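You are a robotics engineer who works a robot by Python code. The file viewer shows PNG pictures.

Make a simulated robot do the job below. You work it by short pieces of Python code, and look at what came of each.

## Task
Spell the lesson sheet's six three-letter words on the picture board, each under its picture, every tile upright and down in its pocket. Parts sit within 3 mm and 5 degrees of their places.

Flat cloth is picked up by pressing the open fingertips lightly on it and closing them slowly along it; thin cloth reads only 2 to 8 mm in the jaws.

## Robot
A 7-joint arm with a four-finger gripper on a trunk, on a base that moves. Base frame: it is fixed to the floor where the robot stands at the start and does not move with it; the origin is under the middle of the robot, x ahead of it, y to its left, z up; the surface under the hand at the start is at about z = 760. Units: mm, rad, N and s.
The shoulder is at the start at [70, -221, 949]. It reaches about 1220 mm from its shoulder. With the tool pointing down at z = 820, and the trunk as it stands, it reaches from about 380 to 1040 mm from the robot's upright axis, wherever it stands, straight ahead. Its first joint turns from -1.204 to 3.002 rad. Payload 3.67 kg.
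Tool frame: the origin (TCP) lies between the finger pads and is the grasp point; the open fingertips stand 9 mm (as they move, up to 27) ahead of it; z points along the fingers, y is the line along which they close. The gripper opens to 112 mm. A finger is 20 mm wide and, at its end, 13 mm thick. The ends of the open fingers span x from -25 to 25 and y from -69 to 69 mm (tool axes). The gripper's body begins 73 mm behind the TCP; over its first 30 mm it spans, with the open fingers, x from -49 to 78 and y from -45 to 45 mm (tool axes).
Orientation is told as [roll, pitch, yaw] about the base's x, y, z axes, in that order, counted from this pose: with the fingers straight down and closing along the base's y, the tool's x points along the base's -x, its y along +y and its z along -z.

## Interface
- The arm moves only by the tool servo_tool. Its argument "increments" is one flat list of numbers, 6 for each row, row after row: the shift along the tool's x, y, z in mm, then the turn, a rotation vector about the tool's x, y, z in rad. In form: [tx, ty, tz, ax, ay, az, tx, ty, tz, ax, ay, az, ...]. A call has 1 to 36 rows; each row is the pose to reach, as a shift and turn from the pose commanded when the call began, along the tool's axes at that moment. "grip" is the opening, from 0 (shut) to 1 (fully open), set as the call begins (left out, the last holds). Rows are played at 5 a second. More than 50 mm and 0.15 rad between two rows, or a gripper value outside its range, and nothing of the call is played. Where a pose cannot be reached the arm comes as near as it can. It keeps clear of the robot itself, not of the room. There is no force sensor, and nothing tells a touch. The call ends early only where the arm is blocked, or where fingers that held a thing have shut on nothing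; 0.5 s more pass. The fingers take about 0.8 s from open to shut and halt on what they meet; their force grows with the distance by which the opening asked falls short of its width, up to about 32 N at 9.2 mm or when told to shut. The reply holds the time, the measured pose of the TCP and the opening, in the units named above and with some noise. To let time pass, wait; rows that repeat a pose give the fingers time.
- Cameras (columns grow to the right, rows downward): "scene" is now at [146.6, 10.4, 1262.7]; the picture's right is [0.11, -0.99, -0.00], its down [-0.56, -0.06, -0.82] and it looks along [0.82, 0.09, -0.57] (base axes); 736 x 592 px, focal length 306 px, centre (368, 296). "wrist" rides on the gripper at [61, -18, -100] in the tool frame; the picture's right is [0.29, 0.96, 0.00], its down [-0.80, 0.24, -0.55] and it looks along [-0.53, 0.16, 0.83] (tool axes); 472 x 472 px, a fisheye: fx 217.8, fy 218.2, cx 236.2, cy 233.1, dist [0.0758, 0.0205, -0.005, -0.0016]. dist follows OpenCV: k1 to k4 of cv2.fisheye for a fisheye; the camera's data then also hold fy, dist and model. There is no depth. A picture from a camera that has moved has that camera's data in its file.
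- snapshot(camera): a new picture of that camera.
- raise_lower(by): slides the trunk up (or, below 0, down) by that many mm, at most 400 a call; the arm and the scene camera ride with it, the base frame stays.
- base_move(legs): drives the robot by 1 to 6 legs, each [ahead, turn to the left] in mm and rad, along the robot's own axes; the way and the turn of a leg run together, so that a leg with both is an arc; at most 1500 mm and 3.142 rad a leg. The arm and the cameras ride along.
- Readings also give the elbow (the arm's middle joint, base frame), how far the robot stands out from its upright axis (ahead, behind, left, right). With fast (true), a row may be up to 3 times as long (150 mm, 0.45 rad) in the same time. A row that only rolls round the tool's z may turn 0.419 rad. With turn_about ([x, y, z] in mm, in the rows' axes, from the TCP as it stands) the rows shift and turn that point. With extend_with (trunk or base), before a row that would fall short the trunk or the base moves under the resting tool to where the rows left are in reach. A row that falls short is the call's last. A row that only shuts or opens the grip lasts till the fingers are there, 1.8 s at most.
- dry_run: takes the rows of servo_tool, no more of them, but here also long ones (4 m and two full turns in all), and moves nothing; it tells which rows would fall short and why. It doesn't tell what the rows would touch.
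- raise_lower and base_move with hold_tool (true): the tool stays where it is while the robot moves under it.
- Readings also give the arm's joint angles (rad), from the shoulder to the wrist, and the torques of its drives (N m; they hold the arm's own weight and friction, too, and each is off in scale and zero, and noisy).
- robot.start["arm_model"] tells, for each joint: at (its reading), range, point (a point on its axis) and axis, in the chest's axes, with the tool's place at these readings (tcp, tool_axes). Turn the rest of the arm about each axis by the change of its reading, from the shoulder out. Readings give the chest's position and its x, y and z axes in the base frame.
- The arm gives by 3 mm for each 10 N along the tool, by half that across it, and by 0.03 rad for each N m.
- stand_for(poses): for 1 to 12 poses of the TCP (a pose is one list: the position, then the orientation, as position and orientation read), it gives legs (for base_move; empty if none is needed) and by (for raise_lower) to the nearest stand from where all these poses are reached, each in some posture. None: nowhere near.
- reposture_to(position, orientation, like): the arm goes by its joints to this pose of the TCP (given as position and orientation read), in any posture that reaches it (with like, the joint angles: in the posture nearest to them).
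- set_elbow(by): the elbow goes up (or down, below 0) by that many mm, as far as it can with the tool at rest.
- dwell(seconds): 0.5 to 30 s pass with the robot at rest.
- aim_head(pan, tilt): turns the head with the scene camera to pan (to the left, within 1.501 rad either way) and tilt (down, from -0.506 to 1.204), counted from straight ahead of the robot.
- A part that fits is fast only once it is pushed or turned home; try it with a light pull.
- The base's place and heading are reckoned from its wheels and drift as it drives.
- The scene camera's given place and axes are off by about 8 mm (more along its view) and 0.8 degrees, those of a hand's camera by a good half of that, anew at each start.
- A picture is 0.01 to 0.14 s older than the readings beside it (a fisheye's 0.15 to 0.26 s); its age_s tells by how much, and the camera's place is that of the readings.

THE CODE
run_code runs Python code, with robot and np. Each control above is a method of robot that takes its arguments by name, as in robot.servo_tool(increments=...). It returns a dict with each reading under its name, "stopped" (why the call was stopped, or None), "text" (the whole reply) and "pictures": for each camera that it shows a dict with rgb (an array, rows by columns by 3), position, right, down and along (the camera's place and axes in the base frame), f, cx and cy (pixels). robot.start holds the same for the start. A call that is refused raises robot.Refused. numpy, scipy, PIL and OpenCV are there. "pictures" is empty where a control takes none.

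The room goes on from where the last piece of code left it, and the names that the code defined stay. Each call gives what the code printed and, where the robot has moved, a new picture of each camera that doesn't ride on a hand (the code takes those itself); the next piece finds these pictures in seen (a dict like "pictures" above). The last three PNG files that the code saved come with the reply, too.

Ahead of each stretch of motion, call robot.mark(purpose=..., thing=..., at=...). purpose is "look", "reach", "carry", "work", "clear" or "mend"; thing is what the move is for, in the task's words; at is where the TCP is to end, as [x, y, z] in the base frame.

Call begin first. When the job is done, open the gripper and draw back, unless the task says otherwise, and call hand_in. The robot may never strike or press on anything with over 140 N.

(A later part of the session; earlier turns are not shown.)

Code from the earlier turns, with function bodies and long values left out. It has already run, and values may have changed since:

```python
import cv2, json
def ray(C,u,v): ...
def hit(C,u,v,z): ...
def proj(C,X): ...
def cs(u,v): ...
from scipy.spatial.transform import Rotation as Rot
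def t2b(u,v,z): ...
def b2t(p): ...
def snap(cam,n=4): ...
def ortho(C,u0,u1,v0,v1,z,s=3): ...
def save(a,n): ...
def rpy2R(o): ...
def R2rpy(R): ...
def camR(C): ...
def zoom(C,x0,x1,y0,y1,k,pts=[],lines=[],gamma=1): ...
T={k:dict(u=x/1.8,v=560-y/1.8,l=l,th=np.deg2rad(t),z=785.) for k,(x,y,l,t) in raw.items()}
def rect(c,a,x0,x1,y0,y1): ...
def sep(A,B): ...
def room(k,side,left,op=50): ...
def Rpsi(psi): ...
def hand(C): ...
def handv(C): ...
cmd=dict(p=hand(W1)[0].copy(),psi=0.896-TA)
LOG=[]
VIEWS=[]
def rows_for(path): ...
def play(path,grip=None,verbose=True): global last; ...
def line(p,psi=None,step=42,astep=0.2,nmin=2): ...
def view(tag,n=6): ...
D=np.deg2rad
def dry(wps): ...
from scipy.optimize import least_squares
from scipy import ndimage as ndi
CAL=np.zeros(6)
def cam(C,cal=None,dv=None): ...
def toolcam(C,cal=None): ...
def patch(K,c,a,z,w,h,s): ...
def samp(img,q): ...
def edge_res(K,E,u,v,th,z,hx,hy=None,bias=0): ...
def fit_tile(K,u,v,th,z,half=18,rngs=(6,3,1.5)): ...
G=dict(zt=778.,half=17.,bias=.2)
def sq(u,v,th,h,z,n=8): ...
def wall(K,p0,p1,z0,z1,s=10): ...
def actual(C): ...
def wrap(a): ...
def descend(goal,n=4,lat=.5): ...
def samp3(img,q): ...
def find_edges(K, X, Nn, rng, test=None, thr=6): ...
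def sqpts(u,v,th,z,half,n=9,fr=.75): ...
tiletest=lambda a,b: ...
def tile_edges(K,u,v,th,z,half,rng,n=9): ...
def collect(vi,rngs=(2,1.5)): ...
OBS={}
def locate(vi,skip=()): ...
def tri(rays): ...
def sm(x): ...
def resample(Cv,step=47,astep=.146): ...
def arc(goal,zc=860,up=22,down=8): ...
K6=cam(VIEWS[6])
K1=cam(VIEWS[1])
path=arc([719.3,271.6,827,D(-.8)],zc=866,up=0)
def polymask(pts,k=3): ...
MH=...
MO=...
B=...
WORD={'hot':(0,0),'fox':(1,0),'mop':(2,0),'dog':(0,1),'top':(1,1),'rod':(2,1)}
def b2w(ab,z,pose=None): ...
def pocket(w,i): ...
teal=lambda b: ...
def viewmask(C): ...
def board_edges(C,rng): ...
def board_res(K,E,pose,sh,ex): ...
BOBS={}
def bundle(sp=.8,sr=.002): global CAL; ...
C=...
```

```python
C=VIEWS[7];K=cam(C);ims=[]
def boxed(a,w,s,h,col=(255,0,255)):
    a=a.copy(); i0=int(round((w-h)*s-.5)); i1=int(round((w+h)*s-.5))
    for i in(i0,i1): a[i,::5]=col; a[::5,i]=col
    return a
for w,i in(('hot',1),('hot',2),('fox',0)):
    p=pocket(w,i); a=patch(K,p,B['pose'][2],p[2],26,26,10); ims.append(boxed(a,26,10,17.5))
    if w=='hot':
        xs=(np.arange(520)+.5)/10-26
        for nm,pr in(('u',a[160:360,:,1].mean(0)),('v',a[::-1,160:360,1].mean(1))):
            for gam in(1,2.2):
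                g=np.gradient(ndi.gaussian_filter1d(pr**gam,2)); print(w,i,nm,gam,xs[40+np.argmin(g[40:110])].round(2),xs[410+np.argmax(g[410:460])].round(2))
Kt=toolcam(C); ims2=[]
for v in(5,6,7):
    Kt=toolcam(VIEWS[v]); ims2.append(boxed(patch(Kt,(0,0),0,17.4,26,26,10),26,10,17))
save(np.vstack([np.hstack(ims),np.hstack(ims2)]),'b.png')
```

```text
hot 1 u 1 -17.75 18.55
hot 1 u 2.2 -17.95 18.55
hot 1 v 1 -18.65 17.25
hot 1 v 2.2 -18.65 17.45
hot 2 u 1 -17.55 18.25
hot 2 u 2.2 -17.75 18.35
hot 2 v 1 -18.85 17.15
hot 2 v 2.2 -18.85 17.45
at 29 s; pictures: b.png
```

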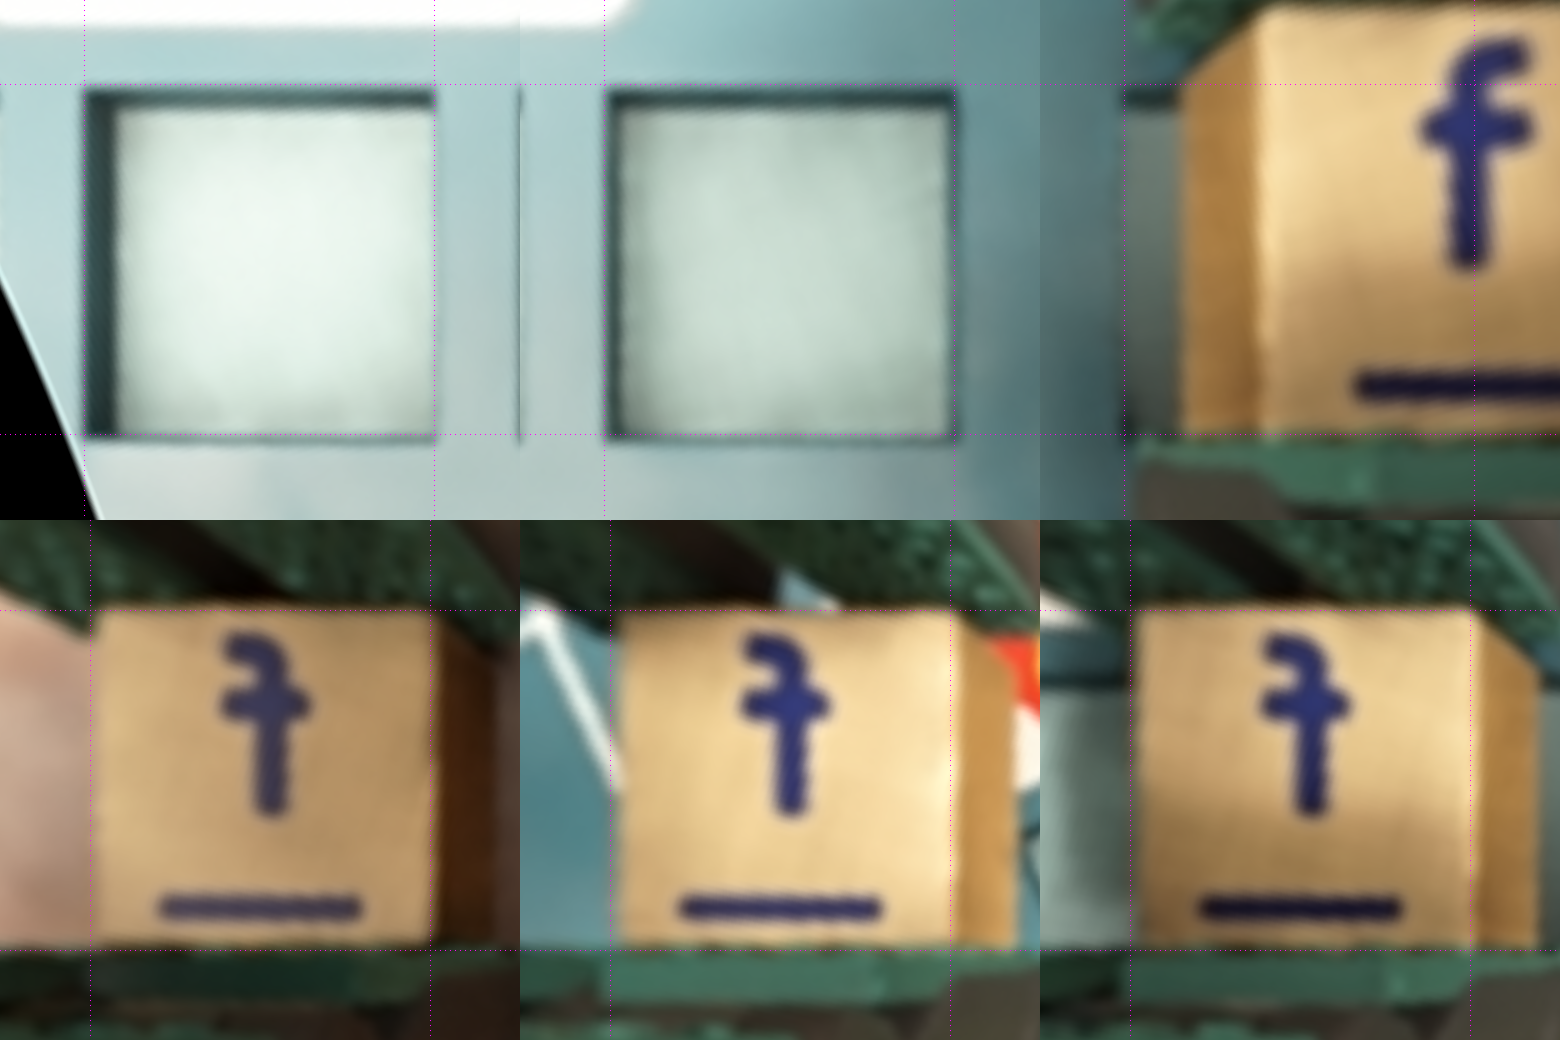

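```python
from scipy.special import ndtr
_uu,_vv=np.meshgrid(np.arange(472.),np.arange(472.))
_K=dict(VIEWS[0],right=np.array([1.,0,0]),down=np.array([0,1.,0]),along=np.array([0,0,1.])); RAYS=ray(_K,_uu,_vv); INSIDE=np.hypot(_uu-236,_vv-233)<266
def lin(a): a=a/255; return np.where(a<.04045,a/12.92,((a+.055)/1.055)**2.4)
def planemap(K,c,ang,z):
    d=RAYS@camR(K).T; t=(z-K['position'][2])/d[...,2]; t=np.where(t>0,t,1e5); X=K['position']+d*t[...,None]
    x=X[...,0]-c[0]; y=X[...,1]-c[1]; a=x*np.cos(ang)+y*np.sin(ang); b=-x*np.sin(ang)+y*np.cos(ang)
    return a,b,1/np.hypot(*np.gradient(a)).clip(1e-6),1/np.hypot(*np.gradient(b)).clip(1e-6)
SIG=.95
def prof_fit(s,I,w,rng,sig=None,t=None):
    sig=sig or SIG; best=None; cs_=[]; grid=np.arange(-rng,rng+.01,.1)
    for s0 in grid:
        o=ndtr((s-s0)/sig); f=1-ndtr((s-s0+w)/sig); wl=1-o-f
        A=np.c_[o,wl,f,f*np.minimum(s-s0+w,0)/5,o*t,f*t]; A2=np.vstack([A,[-.12*1.2,1.2,0,0,0,0],[0,0,0,.3,0,0]]); Y=np.vstack([I,np.zeros((2,3))])
        co=np.linalg.solve(A2.T@A2+1e-9*np.eye(6),A2.T@Y); c=((A2@co-Y)**2).sum(); cs_.append(c)
        if best is None or c<best[0]: best=(c,co)
    cs_=np.array(cs_); i=np.argmin(cs_)
    if i in(0,len(grid)-1): return None
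    cur=cs_[i-1]-2*cs_[i]+cs_[i+1]; s0=grid[i]+.1*.5*(cs_[i-1]-cs_[i+1])/cur
    return s0,np.sqrt(cs_[i]/len(s)/(cur/.02)),best[1],cs_[i]
def pocket_edges(C,rng,sig=None,stat=None):
    K=cam(C); M=(viewmask(C)==0)&INSIDE; sh=B['sh']; po=B['pose']; L=lin(K['rgb']); I=np.eye(9); out=[]
    a,b,sa,sb=planemap(K,po,po[2],po[3]); dep=-B['ex'][4]
    cp=K['position']-[po[0],po[1],po[3]]; ca_=cp[0]*np.cos(po[2])+cp[1]*np.sin(po[2]); cb_=-cp[0]*np.sin(po[2])+cp[1]*np.cos(po[2])
    for c in range(3):
      for r_ in range(2):
        for i in range(3):
            ca=I[0]*i+I[1]*c; cb=I[2]*r_; a0=ca@sh; b0=cb@sh; h=sh[3]
            box=(np.abs(a-a0)<h+5)&(np.abs(b-b0)<h+5)
            if (box&M).sum()<100: continue
            aa=a[box]-a0; bb=b[box]-b0; Lb=L[box]; Mb=M[box]
            for e in range(4):
                n=[aa,bb,-aa,-bb][e]-h; t=[bb,aa,bb,aa][e]; sc=[sa,sb,sa,sb][e][box]
                off=h-[ca_-a0,cb_-b0,a0-ca_,b0-cb_][e]; wmm=max(0,off*dep/(cp[2]+dep))
                for t0 in(-7.5,0,7.5):
                    outer=2.2 if (e==3 and r_==1) else 3.5
                    m=(np.abs(t-t0)<3.75)&(n<outer)&((n+wmm)*sc>-4)
                    if m.sum()<25 or not Mb[m].all(): continue
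                    s_=sc[m].mean()
                    if s_*outer<2.3: continue
                    f=prof_fit(n[m]*sc[m],Lb[m],wmm*s_,rng,sig,(t[m]-t0)/4)
                    if f is None or f[1]>.15: continue
                    if stat is not None: stat.append(f[3])
                    d=h+f[0]/s_; ab=[(d,t0),(t0,d),(-d,t0),(t0,-d)][e]
                    out.append(np.r_[proj(K,b2w([a0+ab[0],b0+ab[1]],0)),s_,e,0 if wmm>0 else 1,[ca,cb,-ca,-cb][e]+I[3]])
    return np.array(out).reshape(-1,14)
B['sh'][3]=17.5
for dep in(6,7,8,9):
    B['ex'][4]=-dep; row=[]
    for sg in(.7,.85,1.,1.15):
        st=[];E=pocket_edges(VIEWS[7],1.5,sg,st); row.append((len(E),round(float(np.mean(np.log(st))),2)))
    print(dep,row)
```

```text
6 [(53, -2.35), (52, -2.43), (51, -2.36), (51, -2.23)]
7 [(53, -2.45), (52, -2.56), (52, -2.5), (51, -2.35)]
8 [(53, -2.67), (52, -2.89), (52, -2.82), (52, -2.6)]
9 [(54, -2.53), (52, -2.75), (52, -2.74), (52, -2.58)]
at 29 s; pictures: none, as the robot has not moved
```

```python
SIG=.9; B['ex'][4]=-8.3; B['ex'][[0,1,5]]=0
def board_res(K,E,pose,sh,ex):
    cls=E[:,4].astype(int); z=pose[3]+np.array([0,0,ex[3],ex[5],0])[cls]
    X=hit(K,E[:,0],E[:,1],z); a=pose[2]+E[:,3]*np.pi/2
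    return ((X[:,0]-pose[0])*np.cos(a)+(X[:,1]-pose[1])*np.sin(a)-E[:,5:]@sh)*E[:,2]-np.array([ex[0],ex[1],ex[2],0,0])[cls]
def all_edges(C,rng,cut=None):
    E=board_edges(C,rng).reshape(-1,14); E=np.vstack([E[np.isin(E[:,4],(2,3))],pocket_edges(C,rng)])
    if cut: E=E[np.abs(board_res(cam(C),E,**B))<cut]
    return E
def bundle(sp=.8,sr=.002):
    global CAL
    vs=sorted({v for v,k in OBS}|set(BOBS)); ks=sorted({k for v,k in OBS}); N=28
    x0=np.r_[CAL,G['zt'],G['half'],G['bias'],B['pose'],B['sh'],B['ex'],np.ravel([VIEWS[v].get('dv',np.zeros(6)) for v in vs]),np.ravel([[T[k]['u'],T[k]['v'],T[k]['th']] for k in ks])]
    TE={v:(np.vstack([E for (w,k),E in OBS.items() if w==v]),np.concatenate([[ks.index(k)]*len(E) for (w,k),E in OBS.items() if w==v])) for v in {v for v,k in OBS}}
    def f(x):
        dv=x[N:N+6*len(vs)].reshape(-1,6); tp=x[N+6*len(vs):].reshape(-1,3)
        Ks={v:cam(VIEWS[v],x[:6],dv[i]) for i,v in enumerate(vs)}
        R=[edge_res(Ks[v],E,*tp[ix].T,x[6],x[7],None,x[8]*np.clip((E[:,4]-130)/60,0,1))/.4 for v,(E,ix) in TE.items()]
        R+=[board_res(Ks[v],E,x[9:13],x[13:22],x[22:28])/np.where(E[:,4]<2,.25,.5) for v,E in BOBS.items()]
        return np.concatenate(R+[x[:3]/3,x[3:6]/.006,x[[22,23,24,25,27]]/[.1,.1,.4,.5,.5],[(x[7]-17)/.2,x[26]+8.3],(dv/np.r_[[sp]*3,[sr]*3]).ravel()])
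    o=least_squares(f,x0,loss='soft_l1',f_scale=1.5,x_scale='jac',max_nfev=12); x=o.x
    sd=np.sqrt(np.diag(np.linalg.inv(o.jac.T@o.jac)))
    CAL=x[:6].copy(); G.update(zt=x[6],half=x[7],bias=x[8]); B.update(pose=x[9:13].copy(),sh=x[13:22].copy(),ex=x[22:28].copy())
    dv=x[N:N+6*len(vs)].reshape(-1,6); tp=x[N+6*len(vs):].reshape(-1,3)
    for i,v in enumerate(vs): VIEWS[v]['dv']=dv[i]
    for i,k in enumerate(ks): T[k]['u'],T[k]['v'],T[k]['th']=tp[i]
    print('cal',x[:9],'\n sd',sd[:9],'\n',B,'\n sd',sd[9:28].round(2),'rms',np.sqrt(np.mean(o.fun**2)))
for cut in(None,.6):
    for v in(0,1,6,7):
        BOBS[v]=E=all_edges(VIEWS[v],1.5,cut); print(v,np.bincount(E[:,4].astype(int)))
    bundle()
for v,C in enumerate(VIEWS): p,R=actual(C); print(v,(p-C['cmd'][:3]).round(2),np.rad2deg(wrap(R2rpy(R)-[0,0,C['cmd'][3]])).round(2),C['dv'][:3].round(2))
E=BOBS[7]; rr=board_res(cam(VIEWS[7]),E,**B)
for c in range(4): print(c,[ (e,int(m.sum()),rr[m].mean().round(2).item(),rr[m].std().round(2).item()) for e in range(4) for m in[(E[:,4]==c)&(E[:,3]==e)] if m.any()])
C=VIEWS[7];K=cam(C)
save(np.hstack([boxed(patch(K,pocket(w,i),B['pose'][2],B['pose'][3],26,26,8),26,8,B['sh'][3]) for w,i in(('hot',1),('hot',2),('fox',0),('dog',2))]),'b.png')
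```

```text
0 [  0   0 141  44]
1 [ 0  0 54  9]
6 [19  6 28  9]
7 [35 17 74 52]
cal [ -1.0875  -2.1353   0.0444  -0.0109  -0.0039  -0.0016 783.7764  16.7789   0.3565] 
 sd [0.4474 0.4756 2.9993 0.001  0.001  0.0034 3.0723 0.0369 0.016 ] 
 {'pose': array([569.8499, 274.1611,  -0.0107, 778.1517]), 'sh': array([ 43.6179, 147.2474, 107.3895,  17.5119,  52.5902,  28.8527,   0.2073,  85.332 ,   0.089 ]), 'ex': array([-0.0045, -0.0233,  0.4609,  0.6553, -8.3   ,  0.4087])} 
 sd [0.44 0.47 0.   3.1  0.13 0.4  0.3  0.08 0.2  0.12 0.08 0.4  0.12 0.09 0.08 0.06 0.19 1.   0.41] rms 0.4180107305882679
0 [  0   0 141  44]
1 [ 0  0 54 10]
6 [15  3 28  9]
7 [35 17 73 52]
cal [ -1.1143  -2.1067   0.0448  -0.0109  -0.0039  -0.0017 783.772   16.7793   0.3562] 
 sd [0.4471 0.4759 2.9993 0.001  0.001  0.0034 3.0712 0.0368 0.016 ] 
 {'pose': array([569.8186, 274.1522,  -0.0107, 778.2134]), 'sh': array([ 43.6444, 147.2724, 107.3974,  17.5082,  52.6302,  28.8638,   0.1939,  85.3746,   0.0926]), 'ex': array([-0.0143, -0.0399,  0.4589,  0.6049, -8.3   ,  0.3463])} 
 sd [0.44 0.47 0.   3.1  0.13 0.4  0.3  0.08 0.2  0.13 0.08 0.4  0.12 0.09 0.09 0.06 0.19 1.   0.4 ] rms 0.3960679422200228
0 [ 0.02  0.1  -0.37] [-0.03 -0.07 -0.07] [ 0.02  0.1  -0.37]
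1 [ 1.91  0.86 -0.19] [ 0.15 -0.02 -0.2 ] [0.61 0.46 0.11]
2 [ 1.87  0.95 -1.38] [ 0.41  0.02 -0.19] [-0.19 -0.41 -0.11]
3 [ 1.54  2.08 -2.59] [ 0.04 -0.27 -0.37] [0.06 0.41 1.26]
4 [-0.1  -0.06 -0.48] [ 0.14 -0.23 -0.17] [-0.48 -0.88  1.51]
5 [ 0.3  -0.44 -1.06] [ 0.05  0.03 -0.2 ] [ 0.28  0.32 -1.47]
6 [ 0.27  0.78 -1.1 ] [-0.05 -0.21 -0.14] [-0.8  -0.09  0.2 ]
7 [ 0.57  0.06 -0.85] [-0.05 -0.18  0.06] [ 0.42 -0.04 -0.89]
0 [(0, 7, 0.01, 0.13), (1, 16, 0.01, 0.03), (2, 12, 0.03, 0.08)]
1 [(0, 8, 0.01, 0.28), (2, 2, -0.24, 0.03), (3, 7, 0.02, 0.03)]
2 [(0, 21, -0.03, 0.11), (1, 9, 0.0, 0.03), (2, 20, 0.04, 0.05), (3, 23, -0.0, 0.07)]
3 [(0, 40, -0.01, 0.04), (1, 12, -0.01, 0.01)]
at 29 s; pictures: b.png
```

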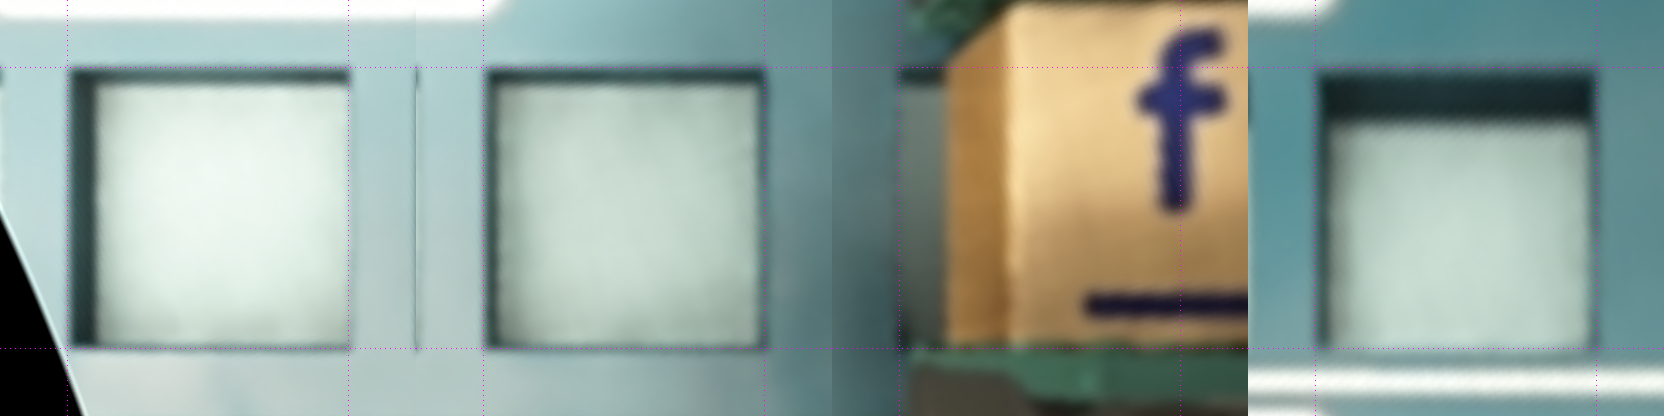

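```python
def step_fit(s,I,t,rng):
    grid=np.arange(-rng,rng+.01,.1); cs_=[]; cos=[]
    for s0 in grid:
        o=ndtr((s-s0)/SIG); A=np.c_[o,1-o,o*t,(1-o)*t]; co=np.linalg.solve(A.T@A+1e-9*np.eye(4),A.T@I); cs_.append(((A@co-I)**2).sum()); cos.append(co)
    i=int(np.argmin(cs_))
    if i in(0,len(grid)-1): return np.nan,9
    cur=cs_[i-1]-2*cs_[i]+cs_[i+1]; return grid[i]+.05*(cs_[i-1]-cs_[i+1])/cur,np.sqrt(cs_[i]/len(s)/(cur/.02))
def side_pos(K,c,ang,z,e,h,ts=(-10,-3.3,3.3,10),rng=2.5):
    a,b,sa,sb=planemap(K,c,ang,z); L=lin(K['rgb']); n=[a,b,-a,-b][e]; t=[b,a,b,a][e]; sc=[sa,sb,sa,sb][e]; out=[]
    for t0 in ts:
        hh=h
        for it,(r_,wd) in enumerate(((rng,rng+2.),(1.,2.8))):
            m=(np.abs(t-t0)<3.3)&(np.abs(n-hh)<8)&(np.abs((n-hh)*sc)<wd); s0,sd=step_fit(((n-hh)*sc)[m],L[m],(t[m]-t0)/3,r_)
            hh=hh+s0/sc[m].mean()
            if np.isnan(hh): break
        out.append(hh)
    return np.array(out)
for v,k in((3,13),(3,17),(4,17)):
    t=T[k]; o=[side_pos(cam(VIEWS[v]),(t['u'],t['v']),t['th'],G['zt'],e,16.9) for e in range(4)]; print(v,k,np.round(o,2).tolist(),(np.nanmean(o[0])+np.nanmean(o[2])).round(2),(np.nanmean(o[1])+np.nanmean(o[3])).round(2))
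zin=actual(VIEWS[5])[0][2]-G['zt']; print('zin',zin)
p,R=actual(VIEWS[5]); print('map tile in hand',R.T@(np.array([T[17]['u'],T[17]['v'],G['zt']])-p))
for v in(5,6,7):
    Kt=toolcam(VIEWS[v]); print(v,[side_pos(Kt,(0,0),0,zin,e,h).round(2).tolist() for e,h in enumerate((17.5,17.5,16.3,16))],'bottom',side_pos(Kt,(0,0),0,zin+20,0,17.5).round(2))
p,R=actual(VIEWS[7]); print(p,pocket('fox',0),R.T@(pocket('fox',0)-p))
```

```text
3 13 [[16.44, 16.54, 16.54, 16.63], [16.58, 16.7, 16.84, 16.87], [16.76, 16.72, 16.76, 16.72], [16.76, 16.66, 16.61, 16.62]] 33.28 33.41
3 17 [[15.73, 16.43, 15.97, 16.14], [16.57, 16.64, 16.74, 16.58], [16.98, 16.89, 16.8, 16.82], [16.69, 16.65, 16.79, 17.01]] 32.94 33.42
4 17 [[15.29, nan, 15.87, 16.1], [16.44, 16.48, 16.49, 16.66], [16.71, 16.76, 16.57, 16.47], [16.7, 16.73, 16.7, 16.77]] 32.38 33.24
zin 17.250906832771534
map tile in hand [ 0.1036 -0.201  17.2508]
5 [[17.23, 17.46, 17.3, 17.32], [16.4, 16.68, 16.51, 16.26], [15.82, 16.05, 16.05, 16.16], [16.34, 16.57, 16.44, 16.44]] bottom [17.7  17.9  17.9  17.91]
6 [[17.62, 17.67, 17.9, 17.93], [16.07, 16.37, 17.29, 16.1], [15.74, 15.99, 17.77, 15.67], [16.49, 16.52, 16.47, 16.56]] bottom [17.63 17.61 17.59 17.51]
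7 [[17.85, 17.85, 17.87, 17.87], [16.48, 16.61, 16.44, 16.32], [15.7, 15.58, 15.82, 15.75], [16.65, nan, nan, 16.62]] bottom [17.65 17.65 17.69 17.77]
[719.8726 271.6578 826.1454] [717.0825 272.5725 778.2134] [ 2.9559  0.9166 47.9219]
at 29 s; pictures: none, as the robot has not moved
```

```python
TH=20.
def locate_b(C,rng=2.5):
    for it in range(2):
        E=all_edges(C,rng if it==0 else 1.2,None if it==0 else .6)
        f=lambda dv:np.r_[board_res(cam(C,None,dv),E,**B)/np.where(E[:,4]<2,.25,.5),dv/np.r_[[1.]*3,[.003]*3]]
        o=least_squares(f,C.get('dv',np.zeros(6)),loss='soft_l1',f_scale=1.,x_scale='jac'); C['dv']=o.x
    BOBS[[i for i,c in enumerate(VIEWS) if c is C][0]]=E
    p,R=actual(C); print(' board-located n',np.bincount(E[:,4].astype(int)),'rms',board_res(cam(C),E,**B).std().round(2),'minus cmd',(p-C['cmd'][:3]).round(2),np.rad2deg(wrap(R2rpy(R)-[0,0,C['cmd'][3]])).round(2),'dv',o.x[:3].round(2)); return p,R
def miss(C,slot,held):
    p,R=actual(C); b=p+R@np.array([held[0],held[1],held[2]+TH]); d=b-pocket(*slot)
    a=(R2rpy(R)[2]+held[3]-B['pose'][2]+np.pi/4)%(np.pi/2)-np.pi/4
    print(' tile bottom minus pocket rim',d.round(2),'turn deg',np.rad2deg(a).round(2)); return d,a
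held=np.array([.95,-.1,17.25,0]); slot=('fox',0)
d,a=miss(VIEWS[7],slot,held)
r=play(descend(np.r_[cmd['p']-d+[0,0,2.5],cmd['psi']-a],n=2))
C=view('rim'); locate_b(C); d,a=miss(C,slot,held); save(zoom(C,160,330,120,260,8),'w.png')
```

```text
tile bottom minus pocket rim [ 1.96 -1.03 10.68] turn deg -0.12
t 29.4 n 2 cmd [717.3 272.6 818.8] -0.7 err [-0.7  1.2 -0.4] w 33.8 q [1.997, 0.29, -0.211, 1.766, 0.337, -0.223, 0.939] elbow [ 643.  153. 1502.] chest z 1328.0
view 8 rim [719.01 272.29 819.73   0.11  -0.09  -0.83]
 board-located n [31 18 66 33] rms 0.14 minus cmd [-0.67  0.07 -0.18] [-0.06 -0.24 -0.08] dv [-2.34  0.42 -1.1 ]
 tile bottom minus pocket rim [-1.2   0.    3.17] turn deg -0.15
at 29 s; pictures: scene, w.png
```

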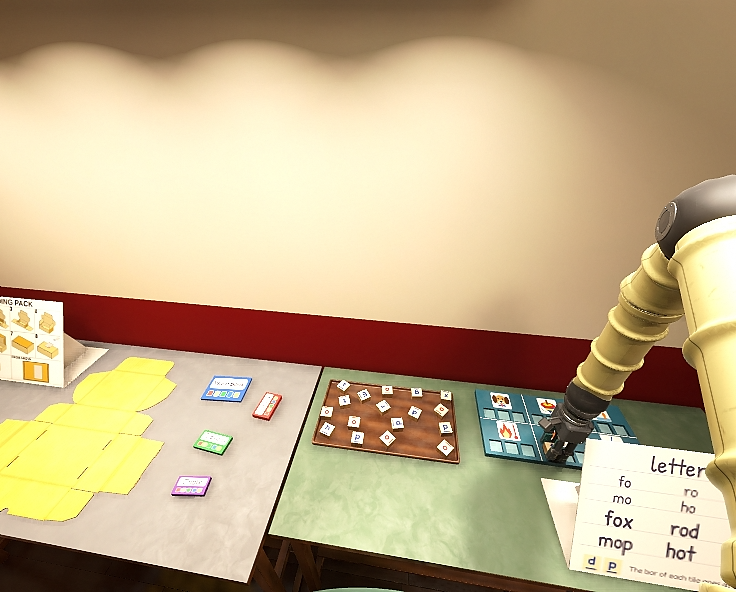

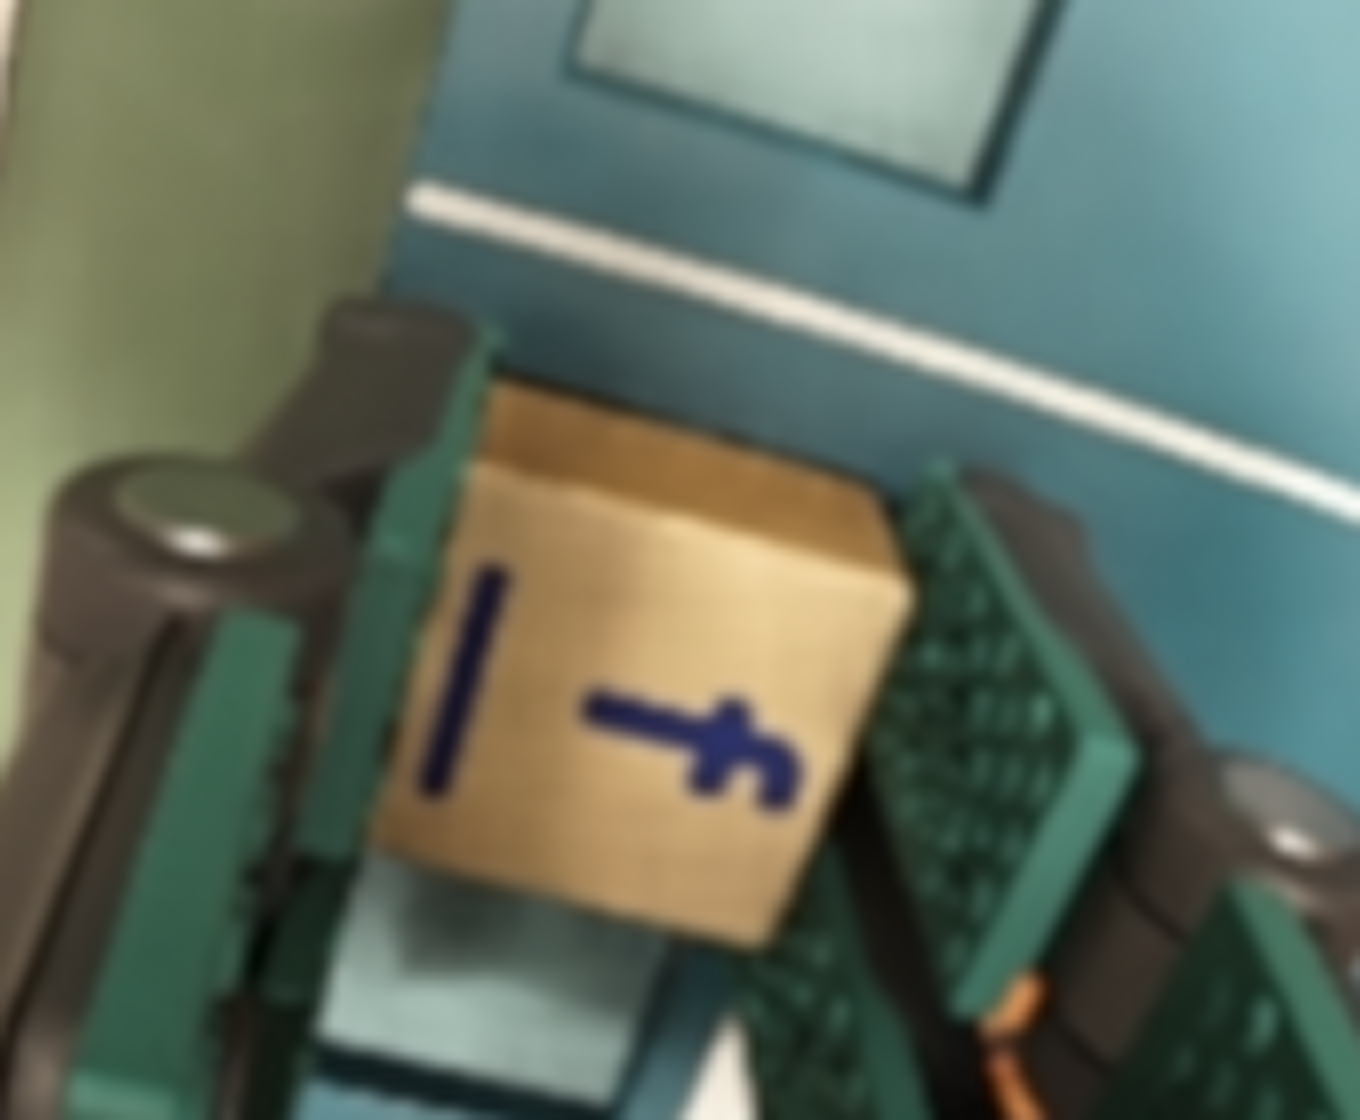

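```python
import time
time.sleep(1.)
C=view('rim2'); locate_b(C); d,a=miss(C,slot,held)
for l in LOG[-4:]: print(l['clock'],l['joint angles'],l['joint torques'],l['chest position'],l['robot x, y, heading'])
```

```text
view 9 rim2 [719.01 272.29 819.73   0.11  -0.09  -0.83]
 board-located n [30 18 66 32] rms 0.14 minus cmd [-0.69  0.06 -0.18] [-0.05 -0.25 -0.09] dv [-2.37  0.4  -1.1 ]
 tile bottom minus pocket rim [-1.22 -0.01  3.17] turn deg -0.15
21.6 [1.936, -0.021, 0.246, 1.798, -0.988, -0.267, -0.613] [46.18, 2.62, 5.67, -6.62, -0.61, 0.36, -0.18] [339.8, -259.9, 1329.0] [339.2, -257.7, 0.894]
26.7 [2.107, 0.173, -0.154, 1.859, 0.171, -0.241, 0.78] [43.41, -2.3, -0.38, -9.17, -0.54, 0.27, -0.19] [340.4, -259.8, 1328.6] [339.2, -257.7, 0.894]
28.5 [2.012, 0.291, -0.218, 1.777, 0.333, -0.229, 0.937] [44.74, -6.03, -2.03, -8.1, -0.52, 0.16, -0.2] [340.4, -260.0, 1328.6] [339.2, -257.7, 0.894]
29.4 [1.997, 0.29, -0.211, 1.766, 0.337, -0.223, 0.939] [44.32, -5.95, -0.7, -7.64, -0.58, 0.35, -0.29] [340.9, -260.0, 1328.0] [339.2, -257.7, 0.894]
at 29 s; pictures: none, as the robot has not moved
```

```python
r=play([np.r_[cmd['p']-d*[.9,.9,1]+[0,0,1.3],cmd['psi']]])
C=view('rim'); locate_b(C); d,a=miss(C,slot,held); save(zoom(C,160,330,120,260,6),'w.png')
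```

```text
t 29.9 n 1 cmd [718.4 272.6 817. ] -0.7 err [-0.5 -0.1  0.8] w 33.8 q [1.993, 0.291, -0.211, 1.765, 0.337, -0.223, 0.937] elbow [ 643.  155. 1498.] chest z 1328.0
view 10 rim [719.96 271.81 818.13  -0.09  -0.15  -0.7 ]
 board-located n [19 11 41 12] rms 0.24 minus cmd [ 1.65  0.34 -2.22] [0.54 0.32 0.54] dv [ 0.13  1.18 -3.39]
 tile bottom minus pocket rim [ 1.85  0.66 -0.72] turn deg 0.47
at 30 s; pictures: scene, w.png
```

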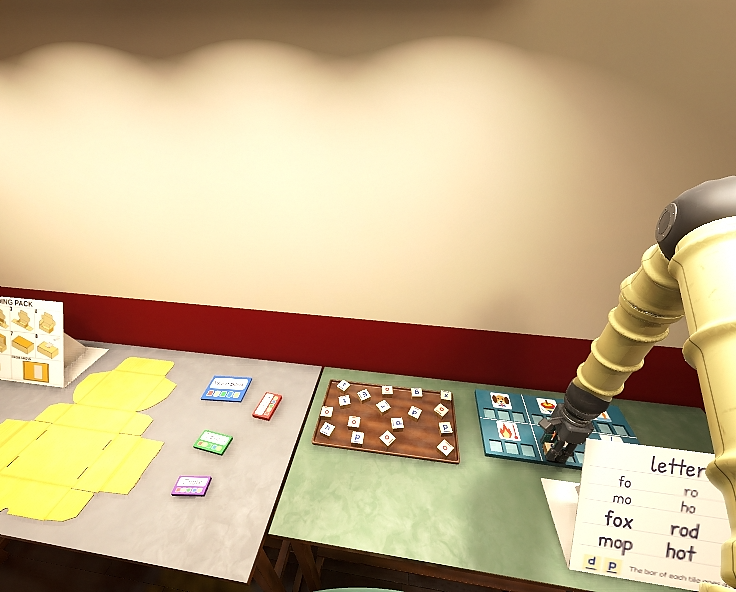

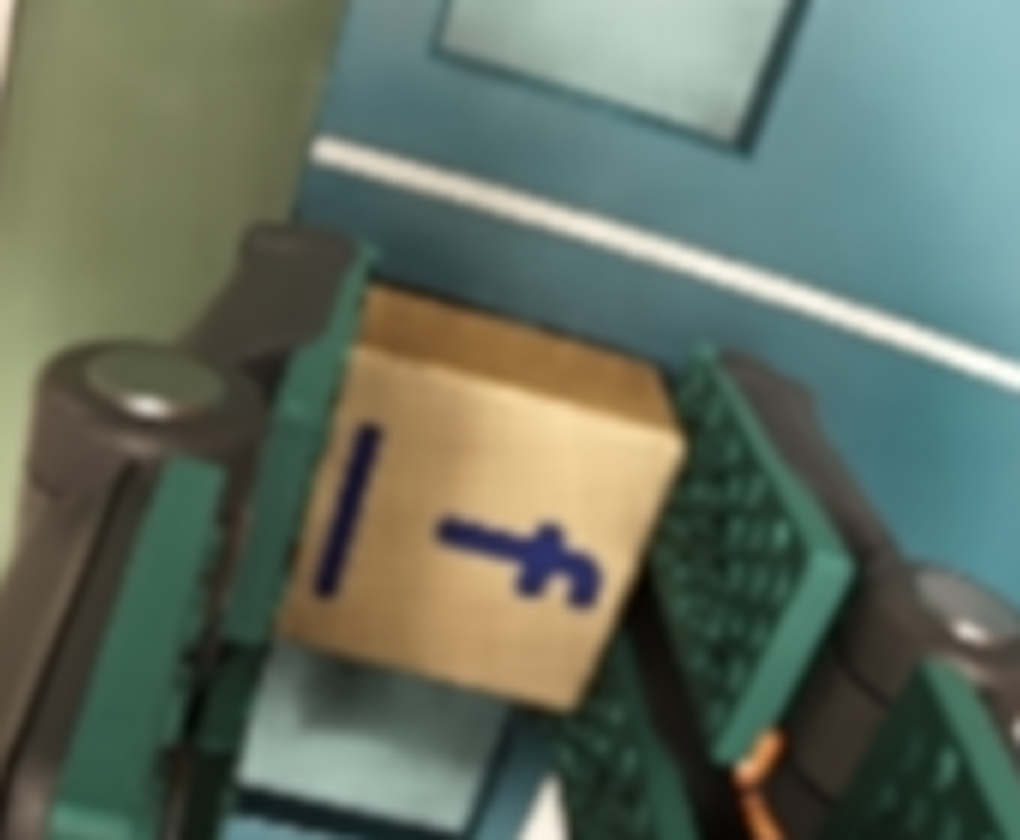

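```python
def seed(C,off=(.3,.2,-.8)):
    R=Rot.from_rotvec([0,D(-.15),0]).as_matrix()@Rpsi(C['cmd'][3]-D(.1))
    return np.r_[C['cmd'][:3]+off-C['hp'],Rot.from_matrix(R@C['hR'].T).as_rotvec()]*.65
def locate_b(C):
    d0=seed(C); best=None
    for start in(d0,d0/.65,0*d0):
        C['dv']=start.copy()
        for it,rng in enumerate((4,2.5,1.5,1.2)):
            if it<2: E=board_edges(C,rng).reshape(-1,14); E=E[np.isin(E[:,4],(2,3))&((it>0)|(E[:,4]==2)|(E[:,3]==0))]
            else: E=all_edges(C,rng,None if it==2 else .5)
            f=lambda dv:np.r_[board_res(cam(C,None,dv),E,**B)/np.where(E[:,4]<2,.25,.4),(dv-d0)/np.r_[[1.]*3,[.002]*3]]
            o=least_squares(f,C['dv'],loss='cauchy' if it else 'soft_l1',f_scale=1.5,x_scale='jac'); C['dv']=o.x
        rr=board_res(cam(C),E,**B); sc=(np.abs(rr)<.2).sum()
        if best is None or sc>best[0]: best=(sc,o.x,E,rr)
        if rr.std()<.11: break
    sc,C['dv'],E,rr=best
    BOBS[[i for i,c in enumerate(VIEWS) if c is C][0]]=E
    p,R=actual(C); print(' board-located n',np.bincount(E[:,4].astype(int)),'rms',rr.std().round(2),'minus cmd',(p-C['cmd'][:3]).round(2),np.rad2deg(wrap(R2rpy(R)-[0,0,C['cmd'][3]])).round(2),'dv',C['dv'][:3].round(2)); C['q']=(len(E),rr.std()); return p,R
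for v in(7,8,10): locate_b(VIEWS[v]); d,a=miss(VIEWS[v],slot,held)
BOBS.pop(9)
save(np.hstack([boxed(patch(cam(VIEWS[v]),pocket(*slot),B['pose'][2],B['pose'][3],36,36,8),36,8,B['sh'][3]) for v in(7,8,10)]),'b.png')
```

```text
board-located n [35 16 74 52] rms 0.08 minus cmd [ 0.53  0.04 -0.86] [-0.04 -0.2   0.04] dv [ 0.38 -0.06 -0.9 ]
 tile bottom minus pocket rim [ 1.93 -1.05 10.67] turn deg -0.14
 board-located n [35 16 65 52] rms 0.09 minus cmd [-0.58  0.03 -0.07] [-0.08 -0.21 -0.06] dv [-2.25  0.38 -0.99]
 tile bottom minus pocket rim [-1.14 -0.05  3.28] turn deg -0.12
 board-located n [36 16 64 52] rms 0.09 minus cmd [-1.28 -0.76  0.63] [-0.08 -0.2  -0.05] dv [-2.8   0.07 -0.55]
 tile bottom minus pocket rim [-0.74 -0.83  2.11] turn deg -0.11
at 30 s; pictures: b.png
```

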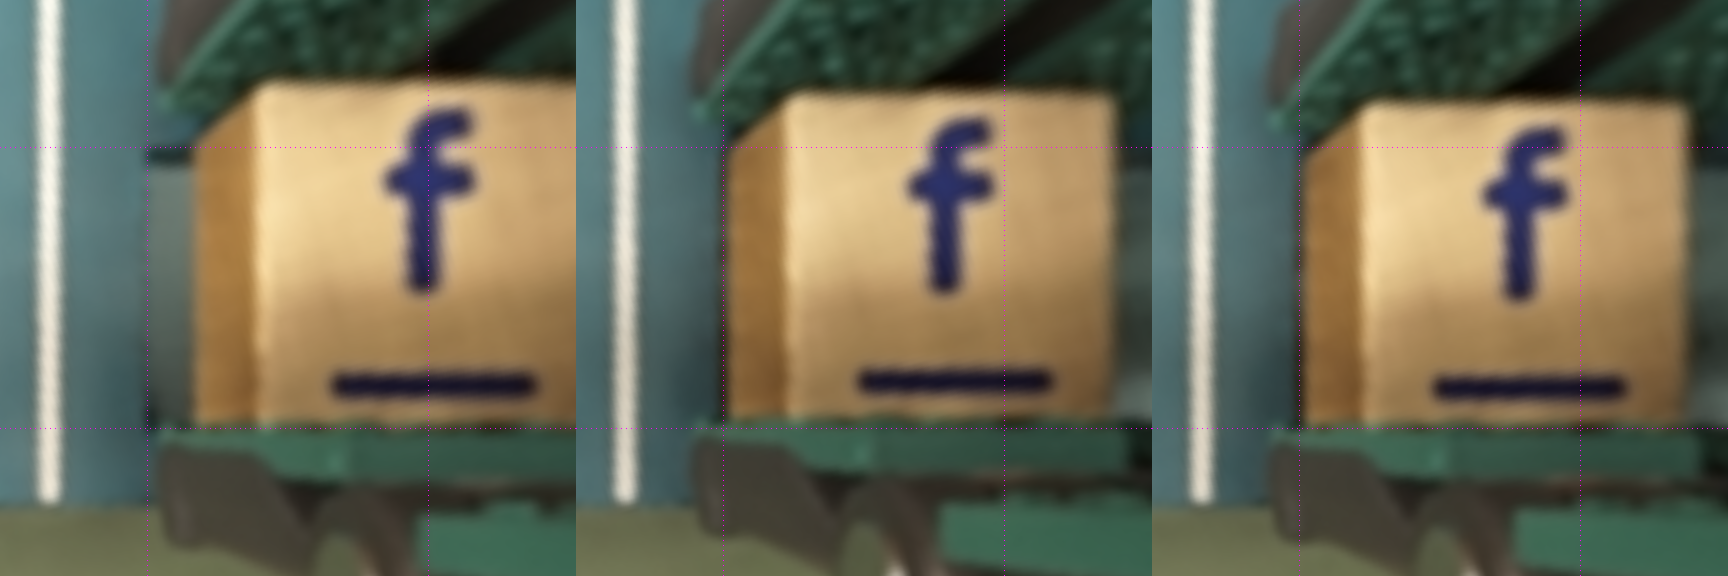

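```python
p0=cmd['p']-d*[1,1,0]
r=play([np.r_[p0+[0,0,dz],cmd['psi']] for dz in(-.7,-2.2,-4.5)]); print(r['joint torques'])
C=view('mouth'); locate_b(C); d,a=miss(C,slot,held); save(zoom(C,160,330,120,260,6),'w.png')
```

```text
t 30.8 n 3 cmd [719.2 273.5 812.5] -0.7 err [-1.1  0.7  0.4] w 33.8 q [1.983, 0.293, -0.208, 1.758, 0.337, -0.222, 0.937] elbow [ 642.  155. 1493.] chest z 1328.0
[43.99, -5.34, -0.38, -7.9, -0.5, 0.34, -0.24]
view 11 mouth [719.27 273.43 811.48   0.03  -0.16  -0.76]
 board-located n [34 15 64 52] rms 0.09 minus cmd [-1.75 -0.25  0.93] [-0.04 -0.19 -0.05] dv [-1.84 -0.2   1.89]
 tile bottom minus pocket rim [-0.48  0.54 -2.09] turn deg -0.11
at 31 s; pictures: scene, w.png
```

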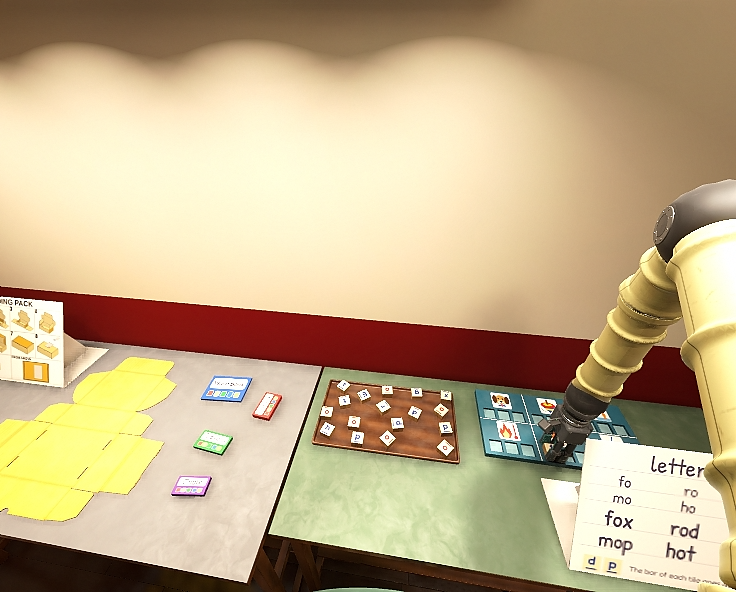

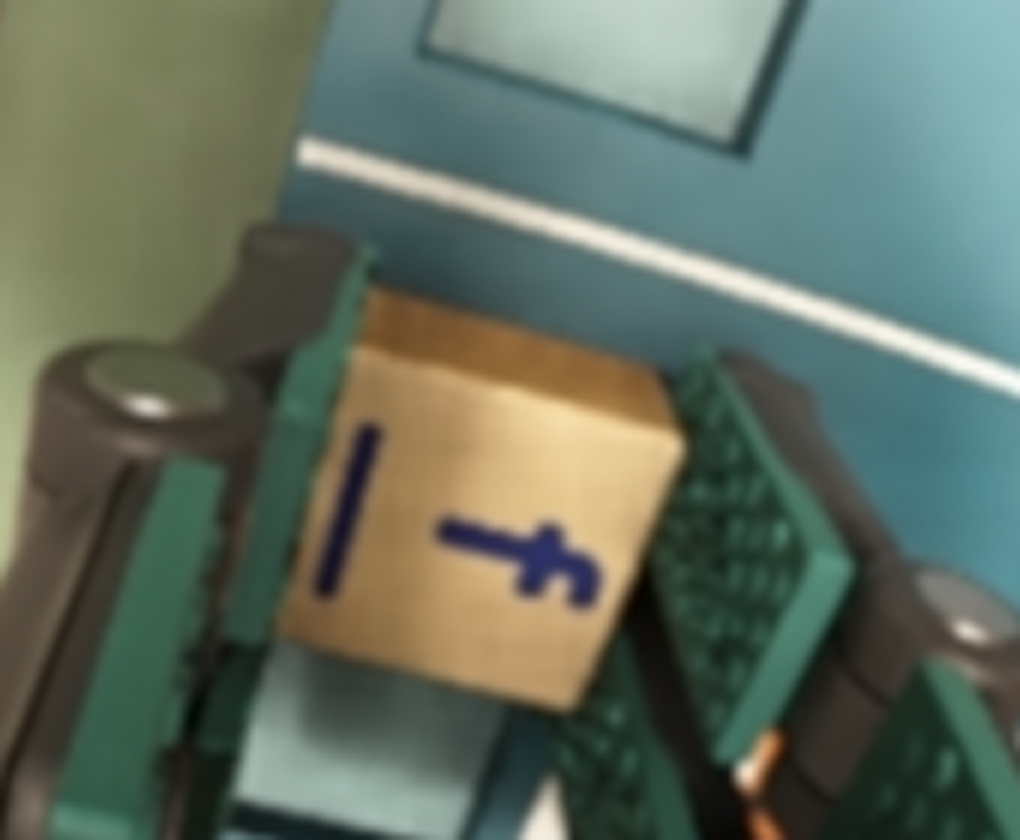

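```python
p0=cmd['p']-d*[.8,.8,0]
r=play([np.r_[p0+[0,0,dz],cmd['psi']] for dz in(-4,-6.8)]); print(r['joint torques'])
C=view('floor'); locate_b(C); d,a=miss(C,slot,held); save(zoom(C,160,330,120,260,6),'w.png')
```

```text
t 31.4 n 2 cmd [719.6 273.  805.7] -0.7 err [-0.8 -0.3  3.6] w 33.8 q [1.974, 0.298, -0.202, 1.752, 0.337, -0.216, 0.934] elbow [ 647.  156. 1489.] chest z 1329.8
[37.76, -6.07, 0.11, -7.03, -0.58, 0.24, -0.24]
view 12 floor [719.91 271.96 808.94   0.04  -0.02  -0.77]
 board-located n [35 14 62 53] rms 0.1 minus cmd [-1.82 -0.74  2.38] [-0.1  -0.17 -0.04] dv [-2.16  0.35 -0.9 ]
 tile bottom minus pocket rim [-0.17 -0.42 -7.43] turn deg -0.1
at 31 s; pictures: scene, w.png
```

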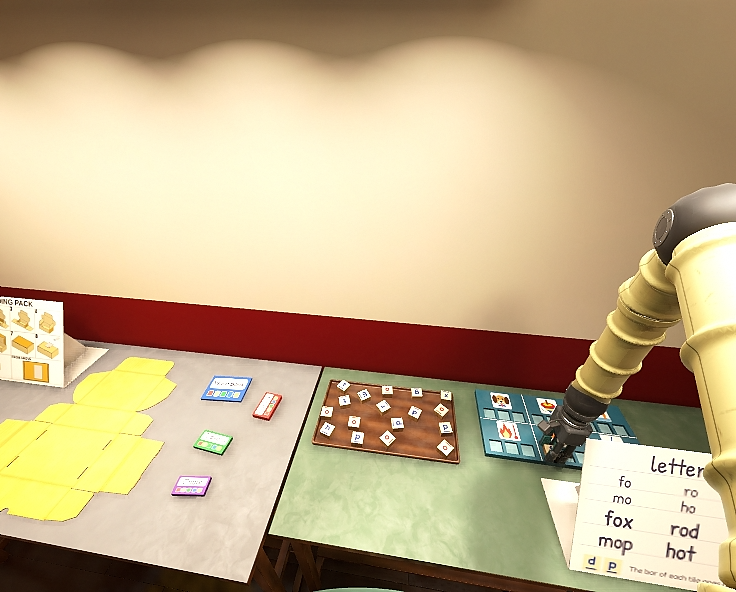

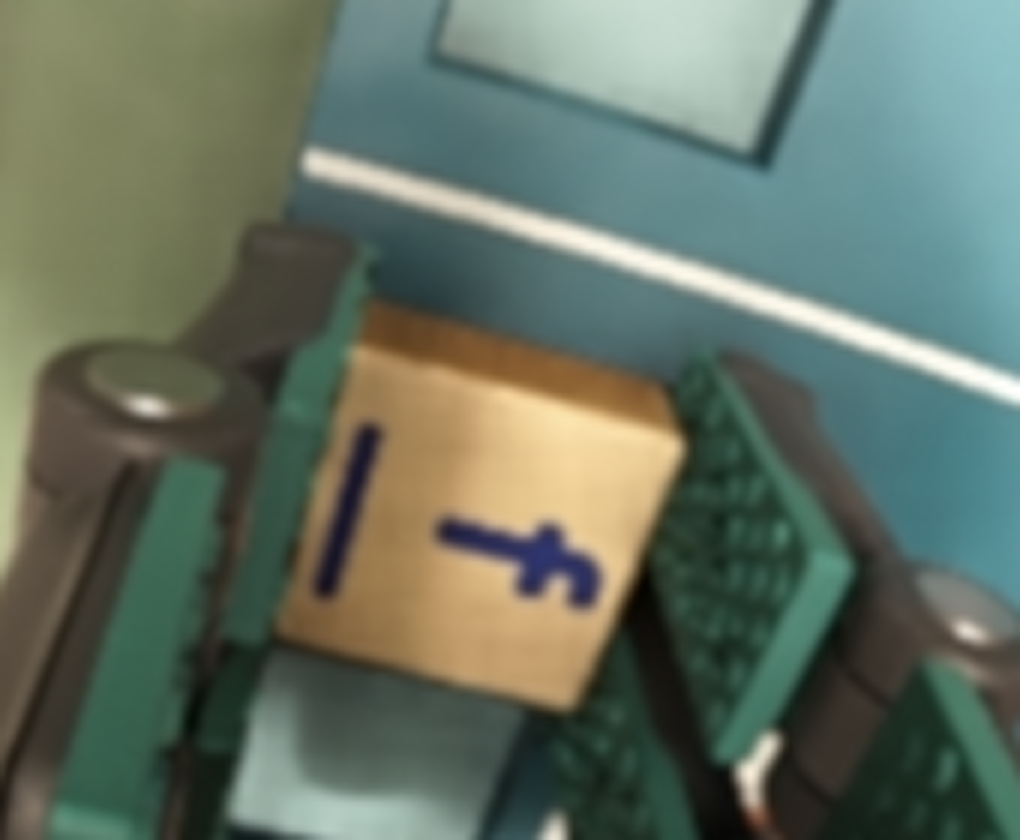

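```python
TH=20.7
def room(k,side,left,op=46):
    t=T[k];a=t['th']+(np.pi/2 if side else 0);c=(t['u'],t['v'])
    F=[rect(c,a,17,op/2+13,-25,25),rect(c,a,-op/2-13,-17,-25,25)]
    return sorted((round(float(min(sep(f,rect((T[j]['u'],T[j]['v']),T[j]['th'],-17,17,-17,17)) for f in F)),1),j) for j in left if j!=k)[:3]
left=[k for k in T if k!=17]
for k in left: print(k,T[k]['l'],round(T[k]['u']),round(T[k]['v']),round(np.rad2deg(T[k]['th'])),room(k,0,left),room(k,1,left))
rows=[]
for z in(768,772,776):
    a=np.vstack([patch(cam(VIEWS[v]),(455,335),0,z,35,8,8) for v in(1,2,3,6)]); a[::4,::40]=(255,0,255); rows.append(a)
save(np.hstack(rows),'b.png')
```

```text
1 t 90 420 60 [(2.4, 6), (32.4, 2), (50.0, 10)] [(1.1, 6), (21.3, 2), (61.0, 10)]
2 m 165 391 36 [(9.8, 6), (20.0, 3), (25.2, 1)] [(15.5, 7), (19.7, 1), (20.8, 6)]
3 o 241 421 97 [(3.4, 7), (30.9, 2), (56.9, 4)] [(15.6, 7), (19.9, 2), (45.9, 4)]
4 g 340 426 277 [(17.3, 8), (36.6, 9), (51.0, 5)] [(28.3, 8), (36.7, 9), (40.0, 5)]
5 x 437 426 266 [(0.4, 9), (51.3, 4), (52.2, 8)] [(11.4, 9), (40.3, 4), (59.2, 8)]
6 t 105 360 290 [(1.8, 1), (14.2, 10), (21.0, 2)] [(3.2, 10), (10.0, 2), (18.2, 1)]
7 r 234 356 220 [(5.3, 3), (24.3, 12), (27.3, 2)] [(2.1, 3), (13.3, 12), (16.1, 2)]
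8 d 334 348 248 [(3.2, 12), (15.8, 4), (23.7, 9)] [(13.7, 12), (16.1, 9), (26.0, 4)]
9 o 418 368 51 [(-0.8, 5), (1.7, 13), (18.7, 8)] [(0.2, 13), (9.2, 5), (21.2, 8)]
10 o 58 312 273 [(1.3, 14), (9.2, 6), (47.6, 11)] [(1.7, 6), (16.7, 14), (37.1, 11)]
11 o 150 289 271 [(-3.2, 15), (22.7, 6), (29.8, 14)] [(8.1, 15), (18.8, 14), (29.5, 6)]
12 d 282 302 12 [(-2.9, 16), (4.4, 8), (16.2, 7)] [(-2.5, 16), (11.8, 7), (12.5, 8)]
13 p 427 307 102 [(1.0, 9), (1.1, 18), (43.4, 8)] [(12.1, 18), (19.5, 9), (40.4, 8)]
14 h 74 253 72 [(-0.3, 10), (24.1, 11), (48.3, 15)] [(5.9, 10), (17.2, 11), (37.3, 15)]
15 p 169 239 89 [(-3.3, 11), (38.6, 16), (48.7, 14)] [(7.5, 11), (27.6, 16), (37.7, 14)]
16 o 256 250 141 [(10.0, 12), (26.7, 15), (38.8, 7)] [(-3.3, 12), (28.5, 15), (47.6, 7)]
18 o 423 244 230 [(2.1, 13), (41.1, 9), (88.0, 8)] [(2.3, 13), (50.4, 9), (77.0, 8)]
at 31 s; pictures: b.png
```

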